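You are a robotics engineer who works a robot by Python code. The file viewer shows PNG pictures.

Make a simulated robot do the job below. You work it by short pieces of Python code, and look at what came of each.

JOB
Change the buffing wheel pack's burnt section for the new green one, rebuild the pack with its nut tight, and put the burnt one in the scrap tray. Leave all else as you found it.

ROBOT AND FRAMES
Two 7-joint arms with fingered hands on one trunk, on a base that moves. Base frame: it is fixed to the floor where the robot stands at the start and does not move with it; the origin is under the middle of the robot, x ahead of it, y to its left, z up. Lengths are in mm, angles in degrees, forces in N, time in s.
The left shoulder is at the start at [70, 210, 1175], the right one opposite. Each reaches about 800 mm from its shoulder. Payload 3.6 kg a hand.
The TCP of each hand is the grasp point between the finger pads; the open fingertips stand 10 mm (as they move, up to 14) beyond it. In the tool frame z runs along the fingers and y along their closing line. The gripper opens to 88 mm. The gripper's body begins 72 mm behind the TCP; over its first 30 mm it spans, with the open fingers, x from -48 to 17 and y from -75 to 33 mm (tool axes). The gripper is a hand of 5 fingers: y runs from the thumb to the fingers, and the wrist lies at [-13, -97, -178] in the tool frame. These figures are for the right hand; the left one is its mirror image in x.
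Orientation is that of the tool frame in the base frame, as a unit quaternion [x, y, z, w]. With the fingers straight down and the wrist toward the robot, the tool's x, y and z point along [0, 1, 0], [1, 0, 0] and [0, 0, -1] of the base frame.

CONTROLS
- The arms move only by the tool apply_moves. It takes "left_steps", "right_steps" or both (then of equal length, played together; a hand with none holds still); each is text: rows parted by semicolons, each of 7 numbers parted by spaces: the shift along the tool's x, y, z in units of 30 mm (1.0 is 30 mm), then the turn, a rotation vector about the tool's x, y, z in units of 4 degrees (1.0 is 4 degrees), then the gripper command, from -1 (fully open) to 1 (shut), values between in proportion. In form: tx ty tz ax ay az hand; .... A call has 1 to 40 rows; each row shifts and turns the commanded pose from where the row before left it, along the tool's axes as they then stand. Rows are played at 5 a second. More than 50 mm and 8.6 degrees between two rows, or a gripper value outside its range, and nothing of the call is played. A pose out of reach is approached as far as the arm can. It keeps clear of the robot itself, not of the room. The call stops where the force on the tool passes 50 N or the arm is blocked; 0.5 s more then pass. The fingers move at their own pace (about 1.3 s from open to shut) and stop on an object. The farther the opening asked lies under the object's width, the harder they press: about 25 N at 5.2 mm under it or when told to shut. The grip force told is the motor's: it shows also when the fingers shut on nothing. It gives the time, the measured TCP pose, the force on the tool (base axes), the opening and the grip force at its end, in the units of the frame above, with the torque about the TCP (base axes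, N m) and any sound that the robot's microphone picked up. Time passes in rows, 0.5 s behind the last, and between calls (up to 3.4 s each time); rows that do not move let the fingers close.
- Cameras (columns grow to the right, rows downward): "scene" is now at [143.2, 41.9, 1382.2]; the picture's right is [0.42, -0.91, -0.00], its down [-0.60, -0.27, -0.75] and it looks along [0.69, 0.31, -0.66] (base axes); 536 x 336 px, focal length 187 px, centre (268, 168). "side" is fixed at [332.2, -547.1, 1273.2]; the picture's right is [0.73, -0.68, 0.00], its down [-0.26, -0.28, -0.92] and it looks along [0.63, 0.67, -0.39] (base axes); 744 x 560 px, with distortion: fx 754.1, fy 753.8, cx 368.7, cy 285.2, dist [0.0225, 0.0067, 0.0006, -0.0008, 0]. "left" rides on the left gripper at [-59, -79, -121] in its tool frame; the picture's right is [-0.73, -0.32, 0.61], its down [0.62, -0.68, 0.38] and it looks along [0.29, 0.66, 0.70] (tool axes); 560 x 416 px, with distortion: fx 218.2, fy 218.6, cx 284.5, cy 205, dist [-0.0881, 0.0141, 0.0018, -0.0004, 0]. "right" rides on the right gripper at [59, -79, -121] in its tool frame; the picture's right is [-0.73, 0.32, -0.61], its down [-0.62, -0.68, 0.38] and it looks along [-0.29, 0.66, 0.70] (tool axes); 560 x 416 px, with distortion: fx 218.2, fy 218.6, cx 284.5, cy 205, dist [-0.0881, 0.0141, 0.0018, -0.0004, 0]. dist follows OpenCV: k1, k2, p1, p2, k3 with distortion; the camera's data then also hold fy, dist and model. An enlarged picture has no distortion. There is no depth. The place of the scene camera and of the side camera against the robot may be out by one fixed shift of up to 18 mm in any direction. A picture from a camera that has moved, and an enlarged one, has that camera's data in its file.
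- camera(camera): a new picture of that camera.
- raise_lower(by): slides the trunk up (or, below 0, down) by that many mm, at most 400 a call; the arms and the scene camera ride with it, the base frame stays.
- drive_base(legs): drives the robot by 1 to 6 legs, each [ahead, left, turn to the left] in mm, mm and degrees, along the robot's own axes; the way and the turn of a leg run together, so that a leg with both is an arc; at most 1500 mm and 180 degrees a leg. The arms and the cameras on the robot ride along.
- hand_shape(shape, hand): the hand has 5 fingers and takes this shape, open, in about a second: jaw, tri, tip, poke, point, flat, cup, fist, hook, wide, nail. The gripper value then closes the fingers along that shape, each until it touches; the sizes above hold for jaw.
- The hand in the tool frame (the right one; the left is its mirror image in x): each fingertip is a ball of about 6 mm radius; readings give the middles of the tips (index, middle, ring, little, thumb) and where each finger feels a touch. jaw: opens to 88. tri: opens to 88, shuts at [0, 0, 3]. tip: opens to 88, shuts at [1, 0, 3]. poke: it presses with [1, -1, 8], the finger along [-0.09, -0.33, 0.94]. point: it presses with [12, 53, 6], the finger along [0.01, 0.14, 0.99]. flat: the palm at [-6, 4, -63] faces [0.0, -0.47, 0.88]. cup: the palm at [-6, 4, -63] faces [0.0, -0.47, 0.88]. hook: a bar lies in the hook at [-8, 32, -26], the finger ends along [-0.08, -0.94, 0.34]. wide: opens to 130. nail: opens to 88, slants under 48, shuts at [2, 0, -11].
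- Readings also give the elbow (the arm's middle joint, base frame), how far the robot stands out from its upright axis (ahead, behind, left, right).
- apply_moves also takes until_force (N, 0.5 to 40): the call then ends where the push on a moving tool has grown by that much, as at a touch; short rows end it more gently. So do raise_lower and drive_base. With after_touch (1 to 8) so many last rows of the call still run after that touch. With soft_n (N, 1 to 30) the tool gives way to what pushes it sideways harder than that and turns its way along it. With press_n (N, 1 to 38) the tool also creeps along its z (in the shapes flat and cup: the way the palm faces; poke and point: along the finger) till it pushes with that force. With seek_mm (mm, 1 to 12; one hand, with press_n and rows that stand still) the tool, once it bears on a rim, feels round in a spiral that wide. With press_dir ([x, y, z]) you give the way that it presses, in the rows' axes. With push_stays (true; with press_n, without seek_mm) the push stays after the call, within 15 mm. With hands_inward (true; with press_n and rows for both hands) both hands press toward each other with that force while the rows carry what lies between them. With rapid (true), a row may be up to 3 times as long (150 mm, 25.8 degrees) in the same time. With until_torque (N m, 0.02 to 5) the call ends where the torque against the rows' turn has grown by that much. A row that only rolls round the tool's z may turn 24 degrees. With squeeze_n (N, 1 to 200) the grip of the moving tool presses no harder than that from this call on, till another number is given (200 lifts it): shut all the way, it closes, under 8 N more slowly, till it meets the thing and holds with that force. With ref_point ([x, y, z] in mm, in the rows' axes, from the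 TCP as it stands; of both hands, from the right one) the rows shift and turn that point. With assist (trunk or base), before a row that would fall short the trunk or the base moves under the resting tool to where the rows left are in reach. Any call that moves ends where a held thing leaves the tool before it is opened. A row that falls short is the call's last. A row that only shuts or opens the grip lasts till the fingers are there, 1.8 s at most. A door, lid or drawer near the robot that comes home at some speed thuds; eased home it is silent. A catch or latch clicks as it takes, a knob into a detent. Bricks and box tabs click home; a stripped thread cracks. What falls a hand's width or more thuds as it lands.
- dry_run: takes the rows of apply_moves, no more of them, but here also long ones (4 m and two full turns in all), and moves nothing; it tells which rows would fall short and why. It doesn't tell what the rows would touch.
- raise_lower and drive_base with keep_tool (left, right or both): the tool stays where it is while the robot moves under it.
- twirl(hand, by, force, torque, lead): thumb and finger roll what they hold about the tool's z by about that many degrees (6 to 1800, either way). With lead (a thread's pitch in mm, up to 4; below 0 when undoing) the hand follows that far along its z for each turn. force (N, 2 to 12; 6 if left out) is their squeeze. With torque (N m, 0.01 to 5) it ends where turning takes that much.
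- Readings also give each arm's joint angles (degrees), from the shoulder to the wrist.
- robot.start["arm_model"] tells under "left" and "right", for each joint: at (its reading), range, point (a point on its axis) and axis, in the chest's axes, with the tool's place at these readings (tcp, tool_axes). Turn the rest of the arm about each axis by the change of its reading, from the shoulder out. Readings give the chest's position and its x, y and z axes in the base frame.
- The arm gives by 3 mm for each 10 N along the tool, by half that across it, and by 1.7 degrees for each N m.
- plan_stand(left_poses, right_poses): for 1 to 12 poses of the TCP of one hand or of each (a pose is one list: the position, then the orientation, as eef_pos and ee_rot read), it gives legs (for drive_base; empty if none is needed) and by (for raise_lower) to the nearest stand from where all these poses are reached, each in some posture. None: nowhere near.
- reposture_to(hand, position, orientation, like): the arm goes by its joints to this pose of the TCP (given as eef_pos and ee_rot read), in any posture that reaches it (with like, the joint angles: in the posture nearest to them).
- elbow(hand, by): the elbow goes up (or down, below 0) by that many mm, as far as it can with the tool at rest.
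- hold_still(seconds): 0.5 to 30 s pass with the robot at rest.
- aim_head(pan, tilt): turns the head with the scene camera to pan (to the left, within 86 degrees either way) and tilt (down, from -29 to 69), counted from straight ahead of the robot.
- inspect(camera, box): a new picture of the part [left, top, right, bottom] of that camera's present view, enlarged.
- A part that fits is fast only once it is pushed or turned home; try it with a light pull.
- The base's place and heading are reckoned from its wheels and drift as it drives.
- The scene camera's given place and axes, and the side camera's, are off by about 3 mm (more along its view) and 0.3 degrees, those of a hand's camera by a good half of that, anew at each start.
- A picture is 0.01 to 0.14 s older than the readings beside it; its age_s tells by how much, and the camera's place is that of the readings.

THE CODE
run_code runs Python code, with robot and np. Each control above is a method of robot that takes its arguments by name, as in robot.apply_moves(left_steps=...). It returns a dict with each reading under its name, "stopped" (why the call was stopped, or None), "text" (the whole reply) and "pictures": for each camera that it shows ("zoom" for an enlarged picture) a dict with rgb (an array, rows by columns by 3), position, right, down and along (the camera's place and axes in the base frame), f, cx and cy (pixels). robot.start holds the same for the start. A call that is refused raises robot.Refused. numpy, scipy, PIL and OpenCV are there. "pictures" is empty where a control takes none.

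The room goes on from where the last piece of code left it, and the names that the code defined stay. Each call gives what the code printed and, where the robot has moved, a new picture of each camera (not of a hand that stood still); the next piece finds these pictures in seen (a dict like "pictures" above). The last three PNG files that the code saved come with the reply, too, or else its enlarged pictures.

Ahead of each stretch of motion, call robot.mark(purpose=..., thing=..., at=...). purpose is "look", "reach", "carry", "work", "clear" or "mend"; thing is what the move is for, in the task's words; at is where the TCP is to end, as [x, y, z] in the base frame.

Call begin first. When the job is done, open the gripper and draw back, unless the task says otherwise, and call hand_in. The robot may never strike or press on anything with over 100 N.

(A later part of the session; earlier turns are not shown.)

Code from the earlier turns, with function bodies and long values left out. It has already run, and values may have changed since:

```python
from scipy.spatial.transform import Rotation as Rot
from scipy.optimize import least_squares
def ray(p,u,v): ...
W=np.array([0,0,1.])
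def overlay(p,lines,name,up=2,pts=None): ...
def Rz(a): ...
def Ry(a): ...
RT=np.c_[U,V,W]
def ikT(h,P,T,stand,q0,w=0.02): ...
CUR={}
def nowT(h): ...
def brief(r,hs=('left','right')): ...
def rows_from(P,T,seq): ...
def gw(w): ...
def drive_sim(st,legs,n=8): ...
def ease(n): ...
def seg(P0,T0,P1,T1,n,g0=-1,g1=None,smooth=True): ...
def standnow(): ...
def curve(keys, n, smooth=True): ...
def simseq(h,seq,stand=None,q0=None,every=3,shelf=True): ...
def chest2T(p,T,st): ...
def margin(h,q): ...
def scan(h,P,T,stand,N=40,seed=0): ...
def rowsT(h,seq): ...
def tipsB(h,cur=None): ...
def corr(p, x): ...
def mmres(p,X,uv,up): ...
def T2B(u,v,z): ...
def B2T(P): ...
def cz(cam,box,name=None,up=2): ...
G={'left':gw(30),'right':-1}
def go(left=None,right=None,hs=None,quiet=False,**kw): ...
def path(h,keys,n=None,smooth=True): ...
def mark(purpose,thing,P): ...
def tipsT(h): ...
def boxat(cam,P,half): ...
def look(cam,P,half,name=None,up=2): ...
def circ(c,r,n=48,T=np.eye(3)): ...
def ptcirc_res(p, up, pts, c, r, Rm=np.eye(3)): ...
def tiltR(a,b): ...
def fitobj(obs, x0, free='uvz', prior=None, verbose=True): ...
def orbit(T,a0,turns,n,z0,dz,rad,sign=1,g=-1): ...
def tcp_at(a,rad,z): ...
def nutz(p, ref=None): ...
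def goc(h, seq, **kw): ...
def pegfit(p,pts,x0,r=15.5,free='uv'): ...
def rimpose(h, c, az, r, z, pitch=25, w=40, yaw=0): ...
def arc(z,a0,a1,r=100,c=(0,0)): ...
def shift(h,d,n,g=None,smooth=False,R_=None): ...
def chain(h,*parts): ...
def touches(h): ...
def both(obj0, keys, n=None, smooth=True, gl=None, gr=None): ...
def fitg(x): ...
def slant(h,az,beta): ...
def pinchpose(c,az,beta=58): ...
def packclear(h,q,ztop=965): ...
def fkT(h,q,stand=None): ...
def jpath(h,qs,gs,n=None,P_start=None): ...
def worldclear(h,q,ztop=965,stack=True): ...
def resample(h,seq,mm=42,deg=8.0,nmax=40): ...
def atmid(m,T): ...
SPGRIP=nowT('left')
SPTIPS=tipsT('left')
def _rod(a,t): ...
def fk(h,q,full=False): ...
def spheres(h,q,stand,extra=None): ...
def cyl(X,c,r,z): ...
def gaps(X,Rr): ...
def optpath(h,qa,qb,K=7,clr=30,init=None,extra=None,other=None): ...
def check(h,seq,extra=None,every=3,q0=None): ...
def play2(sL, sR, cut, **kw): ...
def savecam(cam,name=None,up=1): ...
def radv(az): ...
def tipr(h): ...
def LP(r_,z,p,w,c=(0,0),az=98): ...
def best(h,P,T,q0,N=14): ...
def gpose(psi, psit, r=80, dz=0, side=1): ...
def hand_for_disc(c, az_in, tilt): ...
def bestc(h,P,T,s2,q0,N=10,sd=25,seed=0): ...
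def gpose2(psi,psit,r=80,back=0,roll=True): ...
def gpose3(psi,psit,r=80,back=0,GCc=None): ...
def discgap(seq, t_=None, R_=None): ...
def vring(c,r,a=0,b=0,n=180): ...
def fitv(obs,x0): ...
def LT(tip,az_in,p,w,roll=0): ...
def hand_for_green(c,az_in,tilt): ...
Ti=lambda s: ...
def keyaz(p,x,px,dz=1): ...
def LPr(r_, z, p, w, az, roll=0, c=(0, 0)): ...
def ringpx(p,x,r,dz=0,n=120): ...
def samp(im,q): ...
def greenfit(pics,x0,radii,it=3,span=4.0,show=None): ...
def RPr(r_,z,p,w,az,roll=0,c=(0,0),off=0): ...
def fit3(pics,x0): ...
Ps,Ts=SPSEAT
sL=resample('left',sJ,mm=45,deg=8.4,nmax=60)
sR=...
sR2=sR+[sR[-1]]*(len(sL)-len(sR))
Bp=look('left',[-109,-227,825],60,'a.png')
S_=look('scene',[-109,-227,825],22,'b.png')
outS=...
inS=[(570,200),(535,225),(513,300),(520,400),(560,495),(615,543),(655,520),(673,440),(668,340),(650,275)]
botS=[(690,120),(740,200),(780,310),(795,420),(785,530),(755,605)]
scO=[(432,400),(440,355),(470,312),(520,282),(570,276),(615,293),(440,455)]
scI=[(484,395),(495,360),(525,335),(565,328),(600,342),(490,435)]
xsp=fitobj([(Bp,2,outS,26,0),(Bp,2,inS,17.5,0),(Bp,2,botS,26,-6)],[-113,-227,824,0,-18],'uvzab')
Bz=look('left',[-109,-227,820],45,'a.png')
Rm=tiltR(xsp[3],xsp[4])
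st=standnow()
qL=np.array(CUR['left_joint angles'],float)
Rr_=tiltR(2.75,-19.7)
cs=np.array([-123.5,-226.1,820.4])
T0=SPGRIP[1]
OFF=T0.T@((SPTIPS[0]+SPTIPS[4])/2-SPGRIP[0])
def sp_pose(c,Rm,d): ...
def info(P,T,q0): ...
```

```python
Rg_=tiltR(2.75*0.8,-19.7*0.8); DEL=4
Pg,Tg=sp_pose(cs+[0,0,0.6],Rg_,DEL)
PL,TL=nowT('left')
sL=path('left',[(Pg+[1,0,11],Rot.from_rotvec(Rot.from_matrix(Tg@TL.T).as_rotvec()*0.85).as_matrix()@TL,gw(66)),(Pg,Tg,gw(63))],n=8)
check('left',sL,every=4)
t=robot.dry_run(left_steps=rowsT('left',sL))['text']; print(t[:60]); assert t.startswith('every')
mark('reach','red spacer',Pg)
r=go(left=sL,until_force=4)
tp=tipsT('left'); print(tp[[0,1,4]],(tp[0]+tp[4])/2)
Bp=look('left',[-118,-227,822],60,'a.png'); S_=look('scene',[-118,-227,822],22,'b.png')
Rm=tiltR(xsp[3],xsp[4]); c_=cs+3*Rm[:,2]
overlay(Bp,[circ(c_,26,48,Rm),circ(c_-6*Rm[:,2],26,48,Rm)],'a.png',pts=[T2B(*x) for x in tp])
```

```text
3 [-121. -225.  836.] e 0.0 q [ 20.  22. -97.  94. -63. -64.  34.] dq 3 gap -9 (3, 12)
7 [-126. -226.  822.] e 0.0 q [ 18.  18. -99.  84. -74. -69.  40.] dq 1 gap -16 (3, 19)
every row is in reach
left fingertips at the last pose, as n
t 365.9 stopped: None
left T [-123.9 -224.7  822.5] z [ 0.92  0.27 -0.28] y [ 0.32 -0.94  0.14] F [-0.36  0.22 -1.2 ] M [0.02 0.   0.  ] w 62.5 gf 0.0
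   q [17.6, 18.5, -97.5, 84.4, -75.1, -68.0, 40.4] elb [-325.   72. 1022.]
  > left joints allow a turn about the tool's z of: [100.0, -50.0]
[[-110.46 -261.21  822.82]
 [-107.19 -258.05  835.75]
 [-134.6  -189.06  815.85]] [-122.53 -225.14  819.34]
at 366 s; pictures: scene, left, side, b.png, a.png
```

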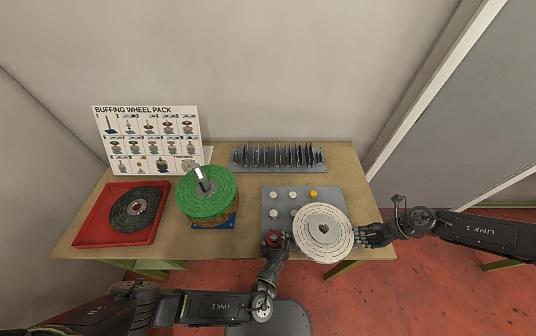

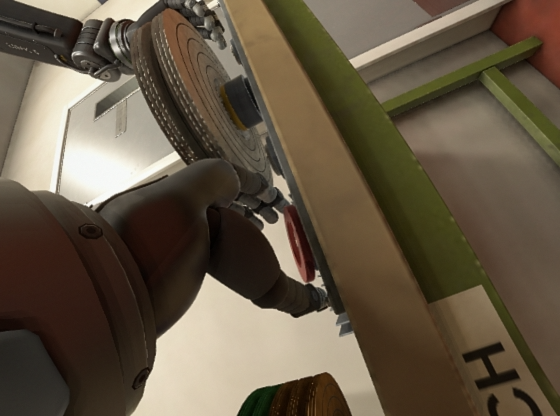

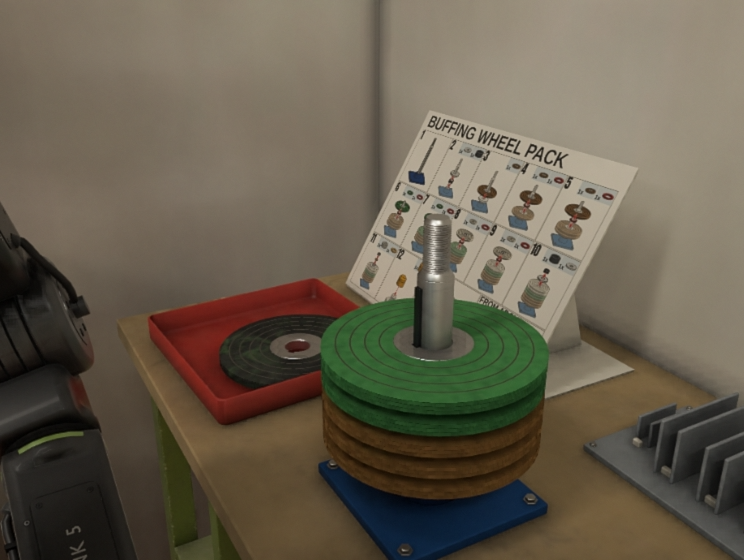

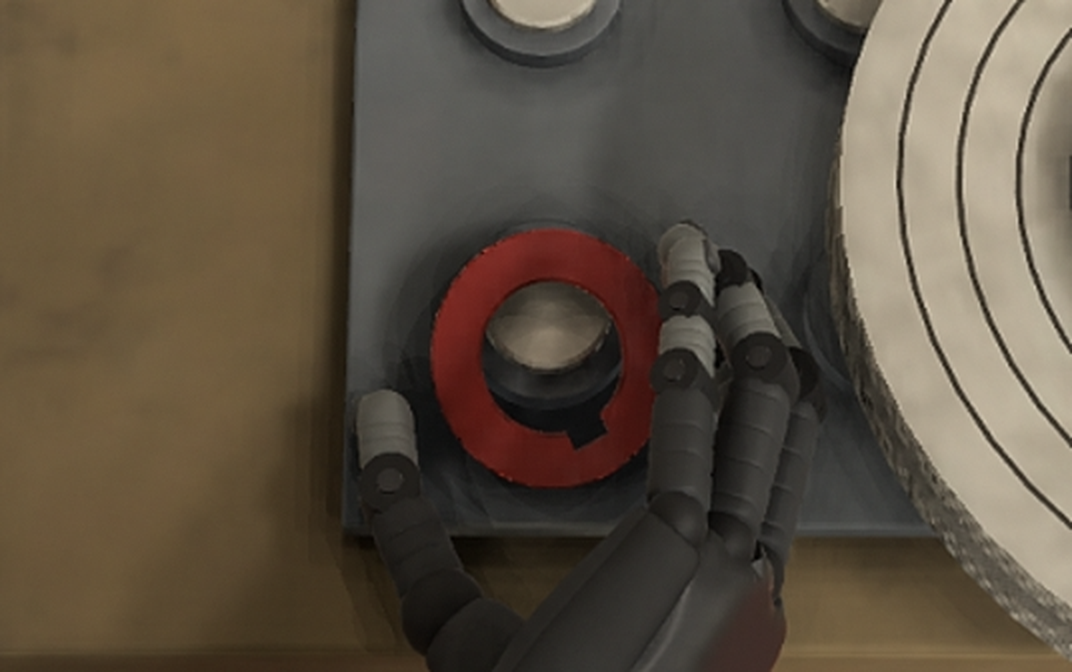

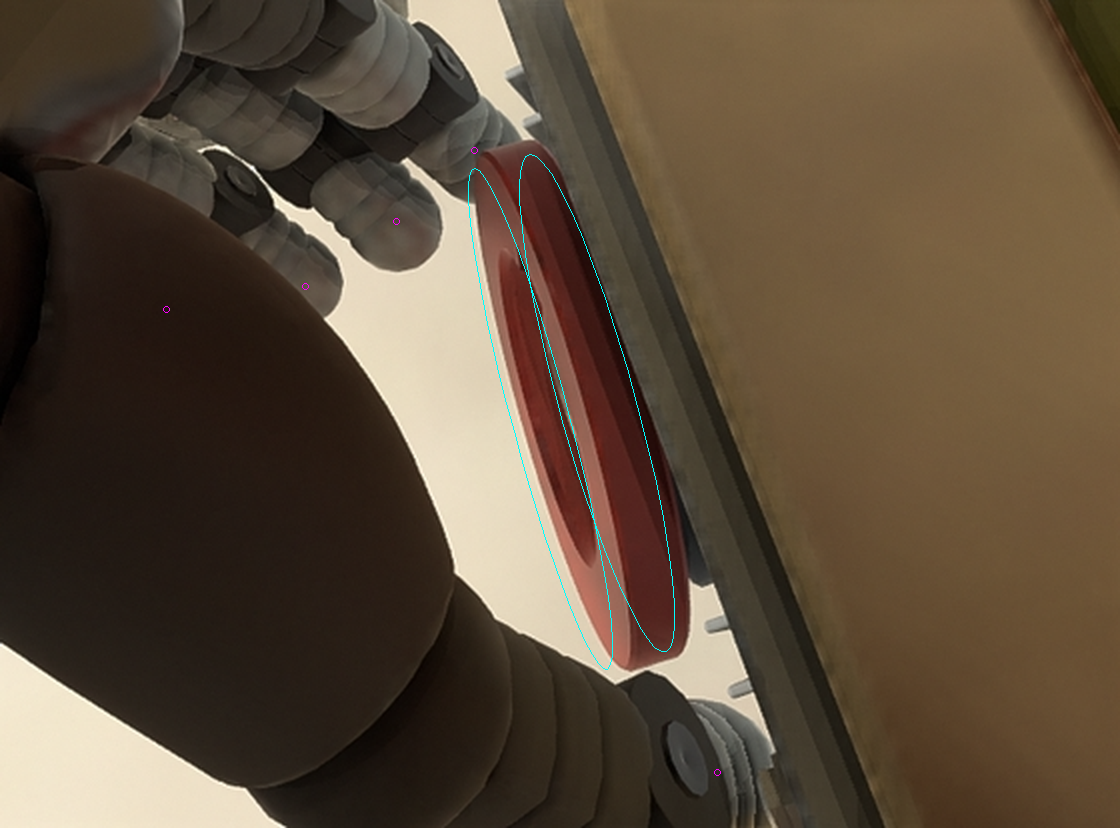

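```python
zo=[(520,3),(470,25),(420,100),(392,220),(390,350),(420,500),(480,640),(560,730),(630,755),(690,715),(735,600),(750,470),(738,320),(700,180),(640,75),(580,18)]
zb_=[(690,50),(760,170),(805,310),(822,450),(815,580),(780,670)]
no=[(490,165),(515,205),(550,290),(585,400),(612,510),(628,610),(628,660),(476,170),(484,250),(510,380),(545,495),(585,600),(615,660)]
nb=[(540,145),(570,190),(672,485),(686,560),(688,630)]
so=[(432,360),(445,300),(490,248),(550,227),(610,245),(650,290),(445,420),(490,468),(550,487),(610,472),(645,440)]
def f(y):
    Rm=tiltR(y[3],y[4]); n=Rm[:,2]; c=y[:3]; o=[]
    o+=ptcirc_res(Bz,2,zo,c,y[5],Rm)+ptcirc_res(Bz,2,zb_,c-5.6*n,y[5],Rm)+ptcirc_res(Bp,2,no,c,y[5],Rm)+ptcirc_res(Bp,2,nb,c-5.6*n,y[5],Rm)
    o+=ptcirc_res(S_,2,so,c+[y[6],y[7],0],y[5],Rm)+[(y[6]-2)*0.4,(y[7]+2)*0.4]
    return o
s=least_squares(f,[-124,-226,823,3,-20,26.5,2,-2]); y=s.x; print(np.round(y,1),np.sqrt(np.mean(s.fun**2)))
Rm=tiltR(y[3],y[4]); cm=y[:3]-3*Rm[:,2]
for t_ in (tp[0],tp[4],(tp[0]+tp[4])/2): print(np.round(Rm.T@(t_-cm),1))
ys=y[:5].copy(); ys[:2]+=y[6:8]
print(keyaz(S_,ys,(577,450),0),keyaz(S_,ys,(606,431),0),keyaz(Bz,y[:5],(567,117),0),keyaz(Bz,y[:5],(622,186),0))
```

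```text
[-121.4 -227.   822.4    2.1  -19.3   27.7    0.8   -2.8] 0.2998187416359472
[ 10.6 -34.2   1. ]
[-14.9  37.8  -0.2]
[-2.1  1.8  0.4]
(-163.6, 20.8) (-141.7, 20.2) (-141.7, 20.4) (-165.7, 20.4)
at 366 s; pictures: none, as the robot has not moved
```

```python
P,T=nowT('left'); P1=P+[1.6,-1.2,0.3]
mark('carry','red spacer',P1+W*25)
r=go(left=[(P1,T,gw(54)),(P1,T,gw(44)),(P1,T,gw(44)),(P1,T,gw(44))]+seg(P1,T,P1+W*25,T,6,gw(44)),squeeze_n=3.5)
tp=tipsT('left'); print(tp[[0,1,4]],(tp[0]+tp[4])/2)
Bp=look('left',(tp[0]+tp[4])/2,60,'a.png'); S_=look('scene',(tp[0]+tp[4])/2,22,'b.png')
```

```text
t 368.4 stopped: None
left T [-122.5 -227.8  848.8] z [ 0.92  0.27 -0.28] y [ 0.31 -0.94  0.14] F [ 0.12 -0.07 -0.6 ] M [-0.01 -0.02 -0.02] w 49.7 gf 3.4
   q [18.0, 20.5, -96.3, 91.3, -72.9, -67.9, 35.1] elb [-325.   83. 1023.]
  > left_touch: [[-4.5, 28.8, 3.1], -, -, -, [-0.4, -25.8, 1.8]]
  > left joints allow a turn about the tool's z of: [70.0, -60.0]
[[-110.35 -258.69  847.22]
 [-107.95 -253.12  861.27]
 [-130.24 -198.82  844.1 ]] [-120.3  -228.76  845.66]
at 368 s; pictures: scene, left, side, a.png, b.png
```

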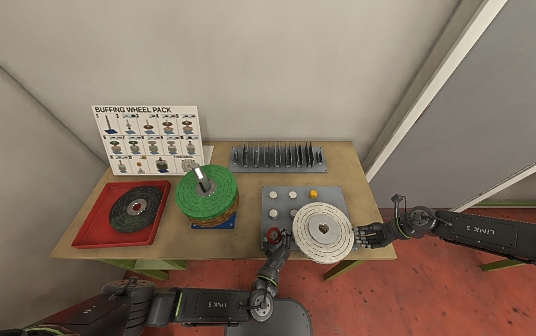

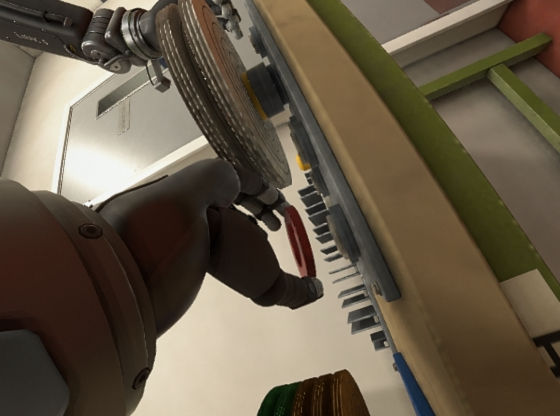

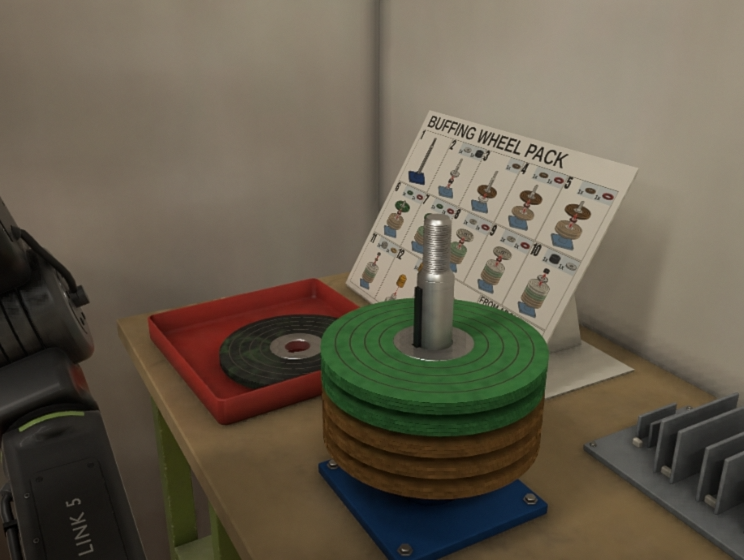

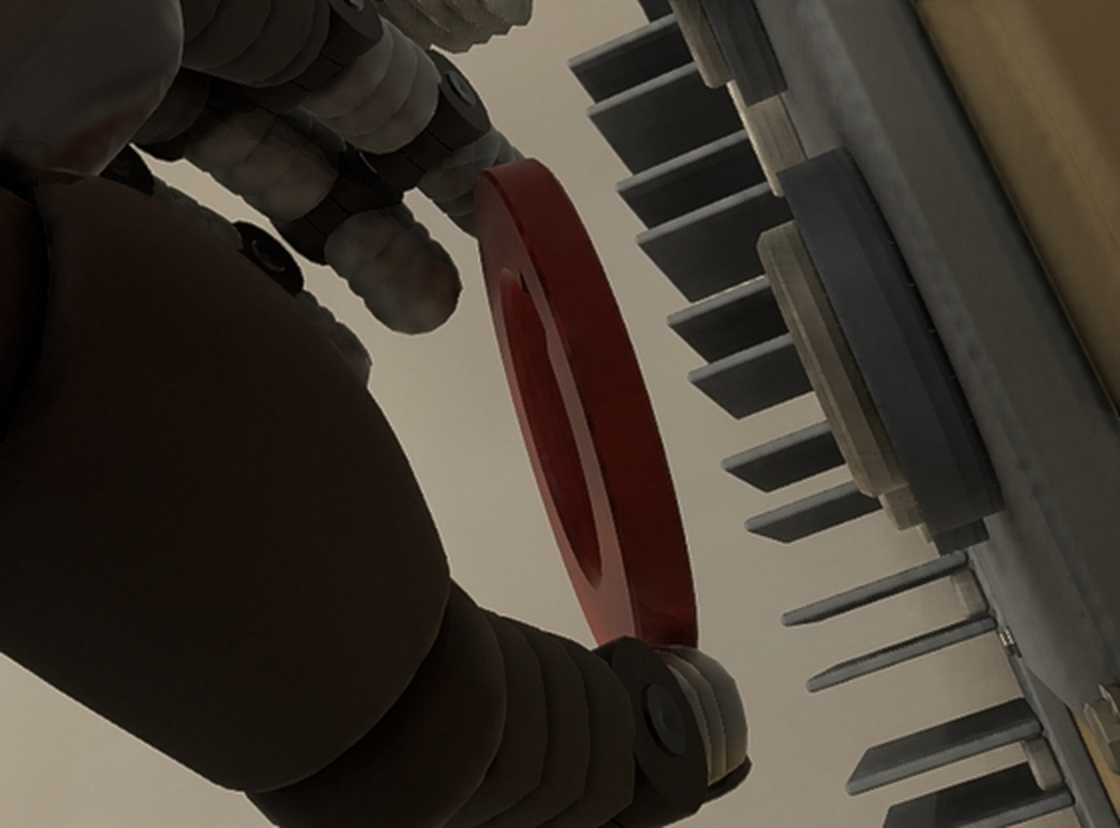

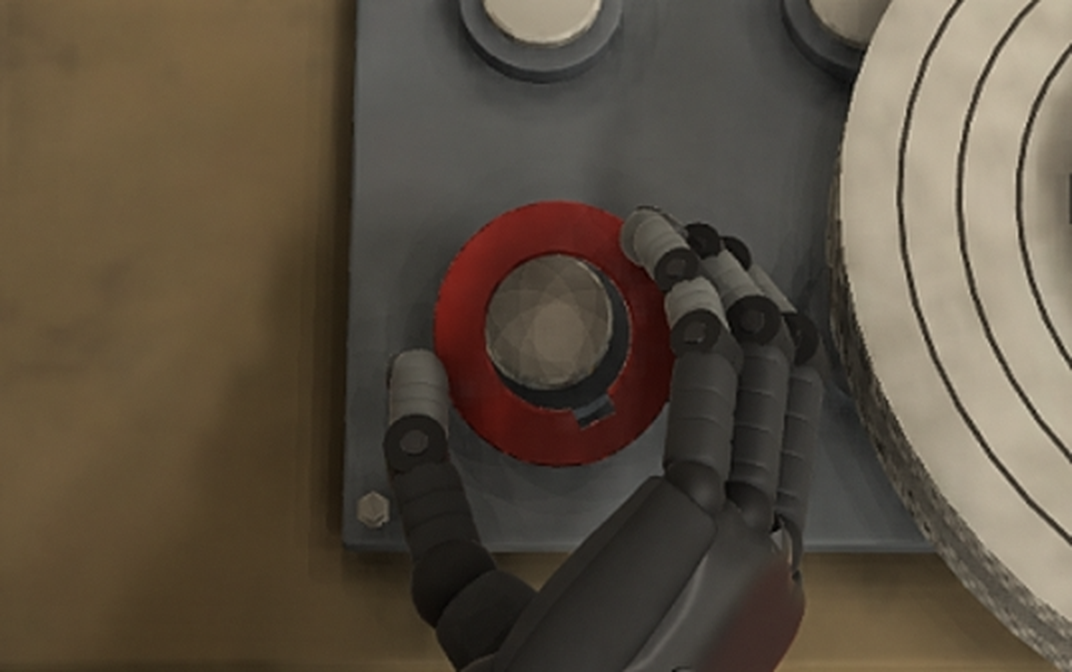

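```python
no=[(490,175),(515,220),(550,305),(585,410),(612,520),(630,620),(476,195),(484,265),(510,385),(545,500),(585,615)]
nb=[(545,165),(585,232),(625,340),(660,460),(686,565),(696,630)]
so=[(435,325),(450,268),(495,220),(555,201),(600,212),(460,412),(505,453),(560,466),(620,450),(660,410),(667,305)]
def ringfit(Bp,no,nb,S_,so,y0,bias=(0.8,-2.8)):
    def f(y):
        Rm=tiltR(y[3],y[4]); n=Rm[:,2]; c=y[:3]
        return ptcirc_res(Bp,2,no,c,27.7,Rm)+ptcirc_res(Bp,2,nb,c-5.6*n,27.7,Rm)+ptcirc_res(S_,2,so,c+[y[5],y[6],0],27.7,Rm)+[(y[5]-bias[0])*0.5,(y[6]-bias[1])*0.5]
    s=least_squares(f,list(y0)+list(bias)); print(np.round(s.x,1),np.sqrt(np.mean(s.fun**2))); return s.x
y=ringfit(Bp,no,nb,S_,so,[-121,-227,848,2,-19]); ys=y[:5].copy(); ys[:2]+=y[5:7]
k=(keyaz(S_,ys,(582,428),0)[0]+keyaz(S_,ys,(614,410),0)[0])/2; print('keyway',k)
P,T=nowT('left'); Rm=tiltR(y[3],y[4])@Rz(k-180)   # ring frame with the keyway along -x
SPt=T.T@(y[:3]-3*Rm[:,2]-P); SPR=T.T@Rm; print(SPt)
def sp_hand(c,Rw=np.eye(3)): Tn=Rw@SPR.T; return np.array(c,float)-Tn@SPt,Tn
Pe,Te=sp_hand((0,0,1092),Ry(-3)); print(Te,np.degrees(np.arcsin(Te[2,0])))
g=G['left']; rv=Rot.from_matrix(Te@T.T).as_rotvec(); Ti=lambda s: Rot.from_rotvec(rv*s).as_matrix()@T
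sL=path('left',[([-118,-220,905.],Ti(0.1),g),([-85,-180,1020.],Ti(0.45),g),([-35,-80,1105.],Ti(0.85),g),(Pe+[0,-4,8],Te,g),(Pe,Te,g)],n=24)
check('left',sL,every=2)
t=robot.dry_run(left_steps=rowsT('left',sL))['text']; print(t[:260])
```

```text
[-120.5 -227.5  847.     2.1  -19.     0.8   -2.7] 0.4082604296578766
keyway -152.35
[-3.62 -0.11  4.14]
[[ 0.53 -0.13  0.84]
 [-0.02 -0.99 -0.14]
 [ 0.85  0.06 -0.53]] 57.84809772213169
1 [-122. -227.  862.] e 0.0 q [ 19.  21. -96.  95. -71. -67.  32.] dq 3 gap 11 (3, 12)
3 [-119. -221.  898.] e 0.0 q [ 21.  26. -95. 105. -66. -66.  25.] dq 5 gap 21 (2, 13)
5 [-112. -213.  937.] e 0.0 q [ 24.  31. -94. 116. -59. -65.  19.] dq 5 gap 52 (2, 13)
7 [-102. -201.  975.] e 0.0 q [ 29.  36. -93. 125. -49. -63.  13.] dq 4 gap 83 (0, 12)
9 [ -89. -186. 1010.] e 0.0 q [ 35.  41. -91. 133. -39. -60.   9.] dq 5 gap 73 (0, 12)
11 [ -77. -166. 1041.] e 0.0 q [ 41.  48. -90. 138. -28. -56.   7.] dq 5 gap 76 (0, 12)
13 [ -63. -140. 1072.] e 0.0 q [ 49.  57. -88. 142. -16. -48.   6.] dq 6 gap 88 (1, 12)
15 [ -48. -108. 1097.] e 0.0 q [ 57.  66. -87. 143.  -4. -37.   3.] dq 6 gap 54 (1, 12)
17 [ -33.  -75. 1105.] e 0.0 q [ 65.  73. -90. 139.   8. -24.  -3.] dq 6 gap 24 (1, 12)
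19 [ -12.  -34. 1105.] e 0.0 q [  79.   78. -102.  132.   25.  -11.  -17.] dq 10 gap 12 (1, 12)
21 [  -2.   -4. 1105.] e 0.1 q [  93.   80. -115.  127.   93.   -5.  -83.] dq 59 gap 20 (1, 12)
23 [  -2.    0. 1097.] e 0.0 q [  87.   81. -110.  126.  104.   -5.  -96.] dq 2 gap 18 (1, 12)
every row is in reach
left fingertips at the last pose, as now bent (base frame): [[771.0, -175.0, 1095.0], [779.0, -174.0, 1106.0], [785.0, -171.0, 1119.0], [783.0, -172.0, 1136.0], [796.0, -116.0, 1096.0]]
at 368 s; pictures: scene, side
```

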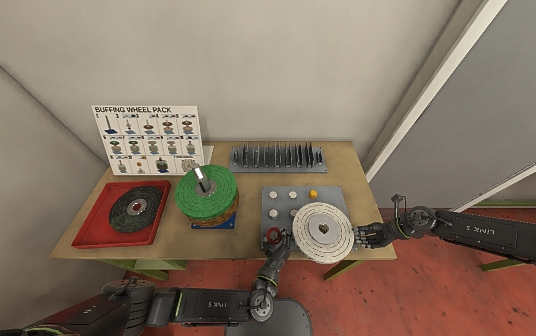

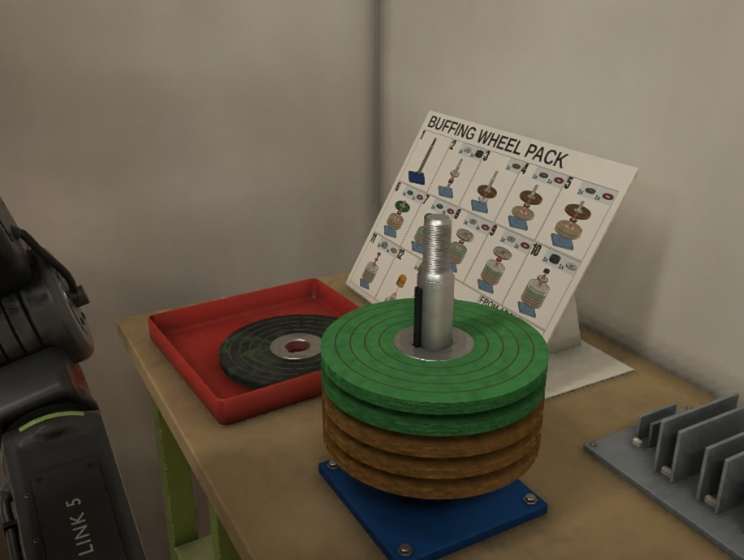

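```python
Pe,Te=sp_hand((0,0,1092),Rz(16)@Ry(-3))
rv=Rot.from_matrix(Te@T.T).as_rotvec(); Ti=lambda s: Rot.from_rotvec(rv*s).as_matrix()@T
sL=path('left',[([-116,-219,905.],Ti(0.2),g),([-75,-180,1020.],Ti(0.7),g),([-25,-80,1104.],Ti(0.95),g),(Pe+[0,-4,8],Te,g),(Pe,Te,g)],n=22)
check('left',sL,every=4)
t=robot.dry_run(left_steps=rowsT('left',sL))['text']; assert t.startswith('every'),t
mark('carry','red spacer',Pe)
r=go(left=sL)
P,T=nowT('left'); cpred=P+T@SPt; print(cpred)
Bp=look('left',cpred-[0,0,6],60,'a.png'); S_=look('scene',cpred-[0,0,6],22,'b.png'); pSd=look('side',cpred-[0,0,10],40,'c.png')
```

```text
3 [-116. -219.  903.] e 0.0 q [ 21.  26. -95. 107. -63. -66.  24.] dq 6 gap 24 (2, 13)
7 [ -91. -196.  985.] e 0.0 q [ 31.  36. -90. 128. -41. -65.  10.] dq 6 gap 76 (0, 12)
11 [ -59. -155. 1055.] e 0.0 q [ 43.  47. -84. 139. -18. -62.   5.] dq 5 gap 82 (0, 12)
15 [ -27.  -86. 1103.] e 0.0 q [ 54.  64. -79. 142.   3. -47.   3.] dq 5 gap 32 (1, 12)
19 [  -2.   -5. 1105.] e 0.0 q [ 58.  79. -79. 135.  13. -26.  -2.] dq 3 gap 19 (1, 12)
21 [  -2.   -0. 1097.] e 0.0 q [ 56.  79. -79. 134.  11. -24.  -1.] dq 1 gap 18 (1, 12)
t 373.4 stopped: None
left T [  -3.8    1.4 1098.7] z [ 0.84  0.1  -0.53] y [ 0.15 -0.99  0.06] F [ 0.56  0.24 -0.6 ] M [-0.04  0.02  0.  ] w 50.0 gf 3.4
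   q [53.6, 80.0, -76.4, 135.0, 11.4, -23.9, -2.1] elb [-344.  303. 1266.]
  > left_touch: [[-4.9, 29.5, 3.7], -, -, -, [-0.2, -26.1, 3.2]]
  > left joints allow a turn about the tool's z of: [160.0, -160.0]
[  -2.15    1.49 1093.44]
at 373 s; pictures: scene, left, side, a.png, b.png, c.png
```

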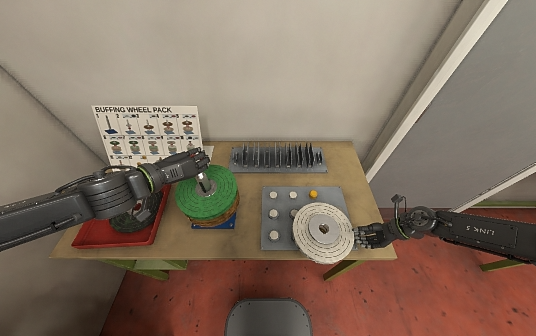

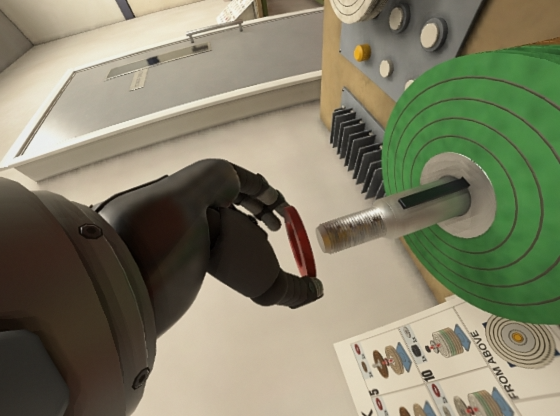

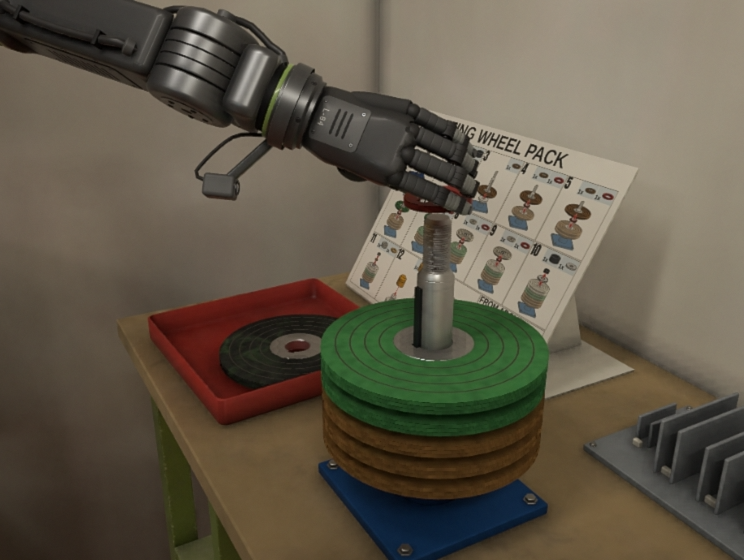

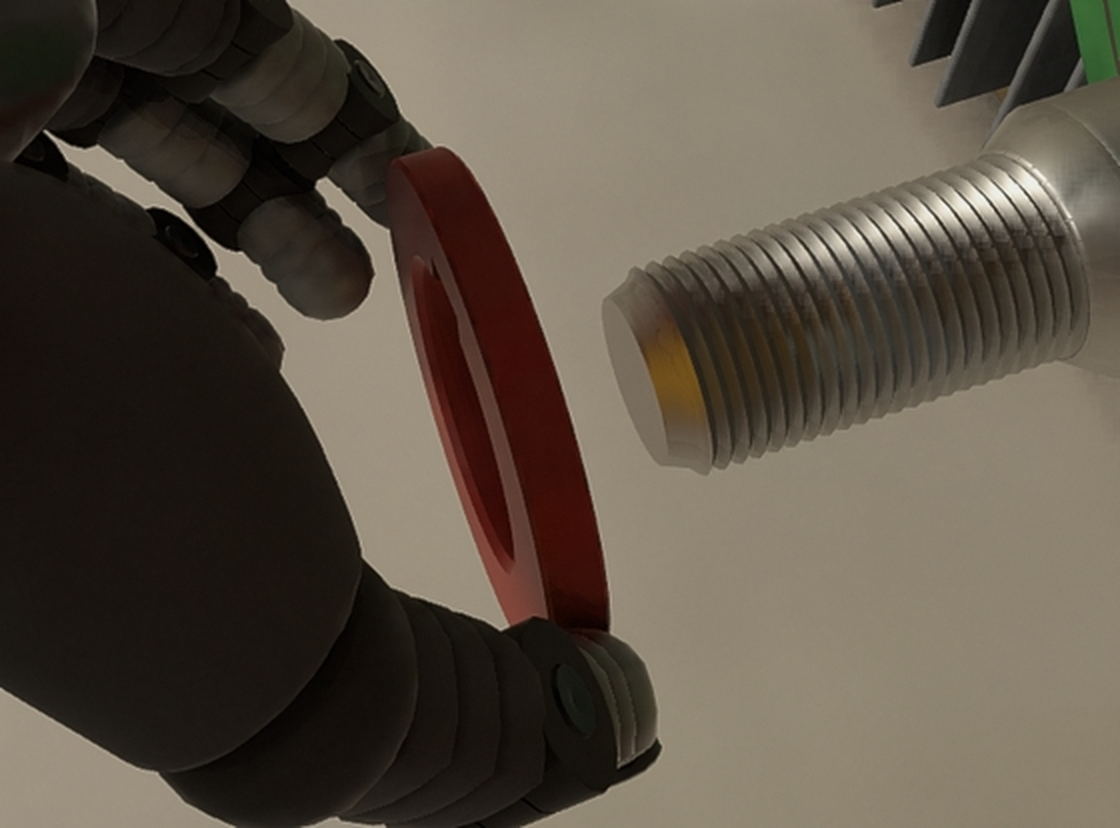

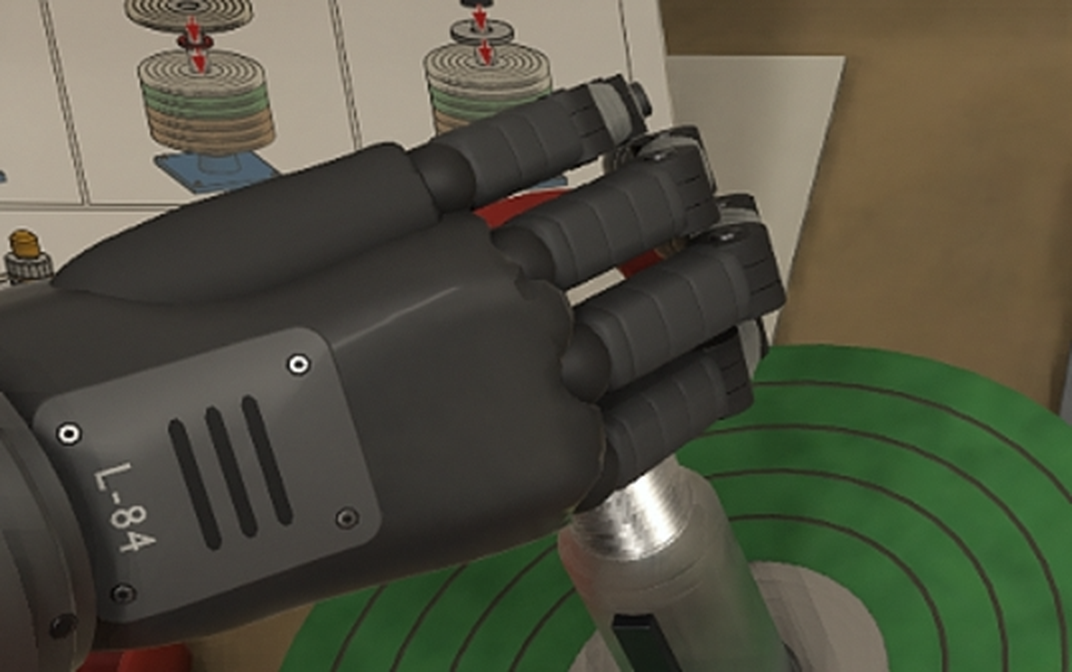

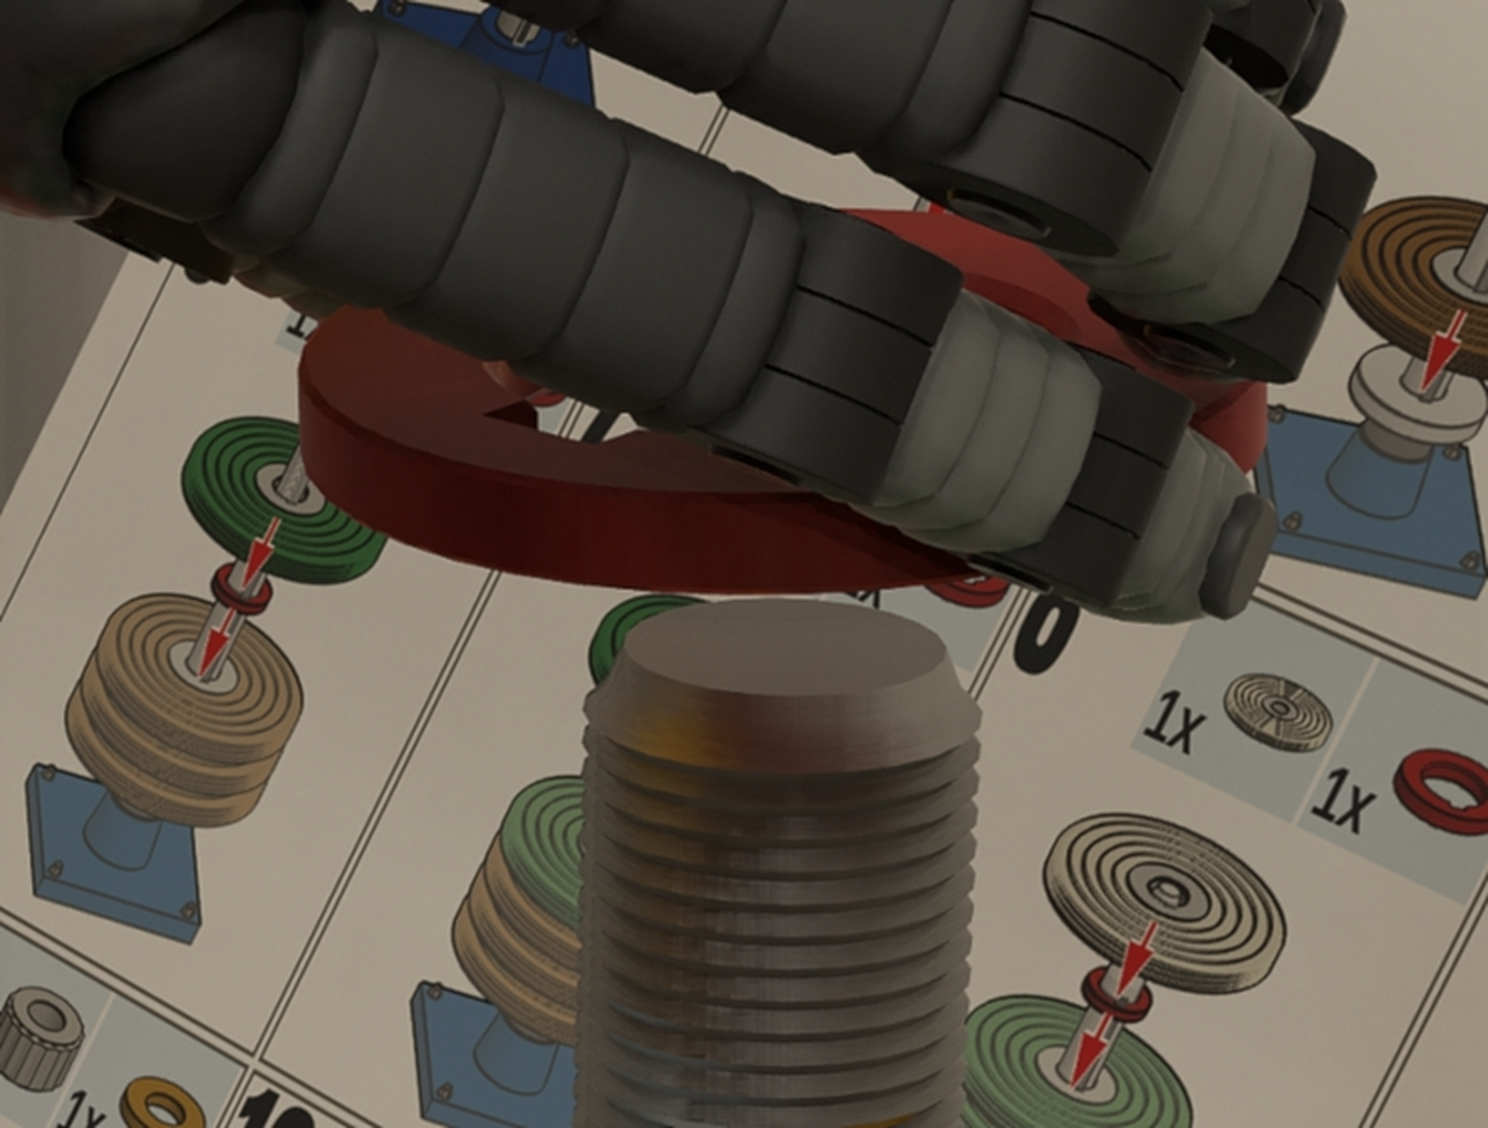

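```python
no=[(402,160),(428,205),(463,290),(498,395),(525,505),(545,605),(389,180),(397,250),(423,370),(458,485),(498,600)]
nb=[(455,152),(497,217),(538,325),(573,445),(599,550),(609,615)]
ni=[(418,258),(511,572),(411,290),(425,370),(455,460),(490,545)]
def f(y):
    Rm=tiltR(y[3],y[4]); n=Rm[:,2]; c=y[:3]
    return ptcirc_res(Bp,2,no,c,27.9,Rm)+ptcirc_res(Bp,2,nb,c-5.6*n,27.9,Rm)+ptcirc_res(Bp,2,ni,c,y[5],Rm)
s=least_squares(f,[0,0,1096,0,-3,17.5]); print(np.round(s.x,1),np.sqrt(np.mean(s.fun**2))); yr=s.x
def lateral(p,px,z):
    # offset from the spindle axis, square to the line of sight, of the point seen at px
    o,d=ray(p,px[0]/2,px[1]/2); o=B2T(o); d=RT.T@d; e=np.array([d[1],-d[0],0]); e/=np.linalg.norm(e); return round(float(o@e),2),np.round(e,2)
for nm,px in (('tip',(634.5,381.5)),('base',(1037,253)),('bore',(464.5,415))): print(nm,lateral(Bp,px,0))
for nm,px in (('tip',(782.5,715)),('low',(770,1100)),('ring',(783,400))): print(nm,lateral(pSd,px,0))
```

```text
[  -0.7   -1.4 1096.8    0.4   -3.2   17.2] 0.23941041427835558
tip (-1.0, array([-0.37, -0.93,  0.  ]))
base (-1.2, array([-0.37, -0.93,  0.  ]))
bore (1.14, array([-0.38, -0.93,  0.  ]))
tip (-0.52, array([ 0.82, -0.57,  0.  ]))
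low (-0.48, array([ 0.82, -0.57,  0.  ]))
ring (-1.12, array([ 0.82, -0.57,  0.  ]))
at 373 s; pictures: none, as the robot has not moved
```

```python
P,T=nowT('left'); Rm=tiltR(yr[3],yr[4]); SPt=T.T@(yr[:3]-3*Rm[:,2]-P); print(SPt, np.degrees(Rot.from_matrix(T@SPR).as_rotvec()))
AXL=np.array([1.1,0.5])
sL=path('left',[(*sp_hand((*AXL,1088),Rz(16)@Ry(-3)),g),(*sp_hand((*AXL,1072),Rz(14)@Ry(-3)),g),(*sp_hand((*AXL,1039),Ry(-3)),g)],n=12)
check('left',sL,every=2)
t=robot.dry_run(left_steps=rowsT('left',sL))['text']; assert t.startswith('every'),t
mark('carry','red spacer',sL[-1][0])
r=go(left=sL)
P,T=nowT('left'); cpred=P+T@SPt; print(cpred,np.degrees(Rot.from_matrix(T@SPR).as_rotvec()))
Bp=look('left',cpred-[0,0,6],60,'a.png'); S_=look('scene',cpred-[0,0,6],22,'b.png'); pSd=look('side',cpred-[0,0,10],40,'c.png')
```

```text
[-2.86  2.98  5.03] [ 0.5  -2.98 15.88]
1 [  -2.    3. 1095.] e 0.0 q [ 53.  80. -77. 134.  11. -23.  -2.] dq 0 gap 15 (1, 13)
3 [  -2.    3. 1076.] e 0.0 q [ 50.  79. -77. 131.   7. -19.  -1.] dq 2 gap 11 (1, 13)
5 [  -2.    4. 1061.] e 0.0 q [ 51.  79. -80. 128.   8. -12.  -4.] dq 3 gap 11 (1, 13)
7 [  -2.    4. 1050.] e 0.0 q [ 56.  78. -86. 124.  10.  -5.  -8.] dq 4 gap 11 (1, 14)
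9 [  -1.    4. 1044.] e 0.0 q [ 67.  78. -98. 121.  11.   1.  -9.] dq 5 gap 10 (1, 15)
11 [  -1.    4. 1044.] e 0.0 q [  71.   78. -103.  121.   10.    3.   -8.] dq 1 gap 9 (1, 15)
t 376.3 stopped: None
left T [   0.2    3.7 1045.1] z [ 0.84 -0.14 -0.53] y [-0.12 -0.99  0.06] F [ 0.12  0.75 -0.5 ] M [-0.02  0.04  0.  ] w 50.4 gf 4.3
   q [71.9, 77.9, -103.5, 120.6, 14.2, 2.8, -12.7] elb [-329.  295. 1273.]
  > left_touch: [[-5.4, 28.3, 2.7], -, -, -, [0.0, -25.7, 3.0]]
  > left joints allow a turn about the tool's z of: [0.0, 0.0]
[   2.55    0.08 1040.18] [ 0.13 -3.01  0.22]
at 376 s; pictures: scene, left, side, a.png, b.png, c.png
```

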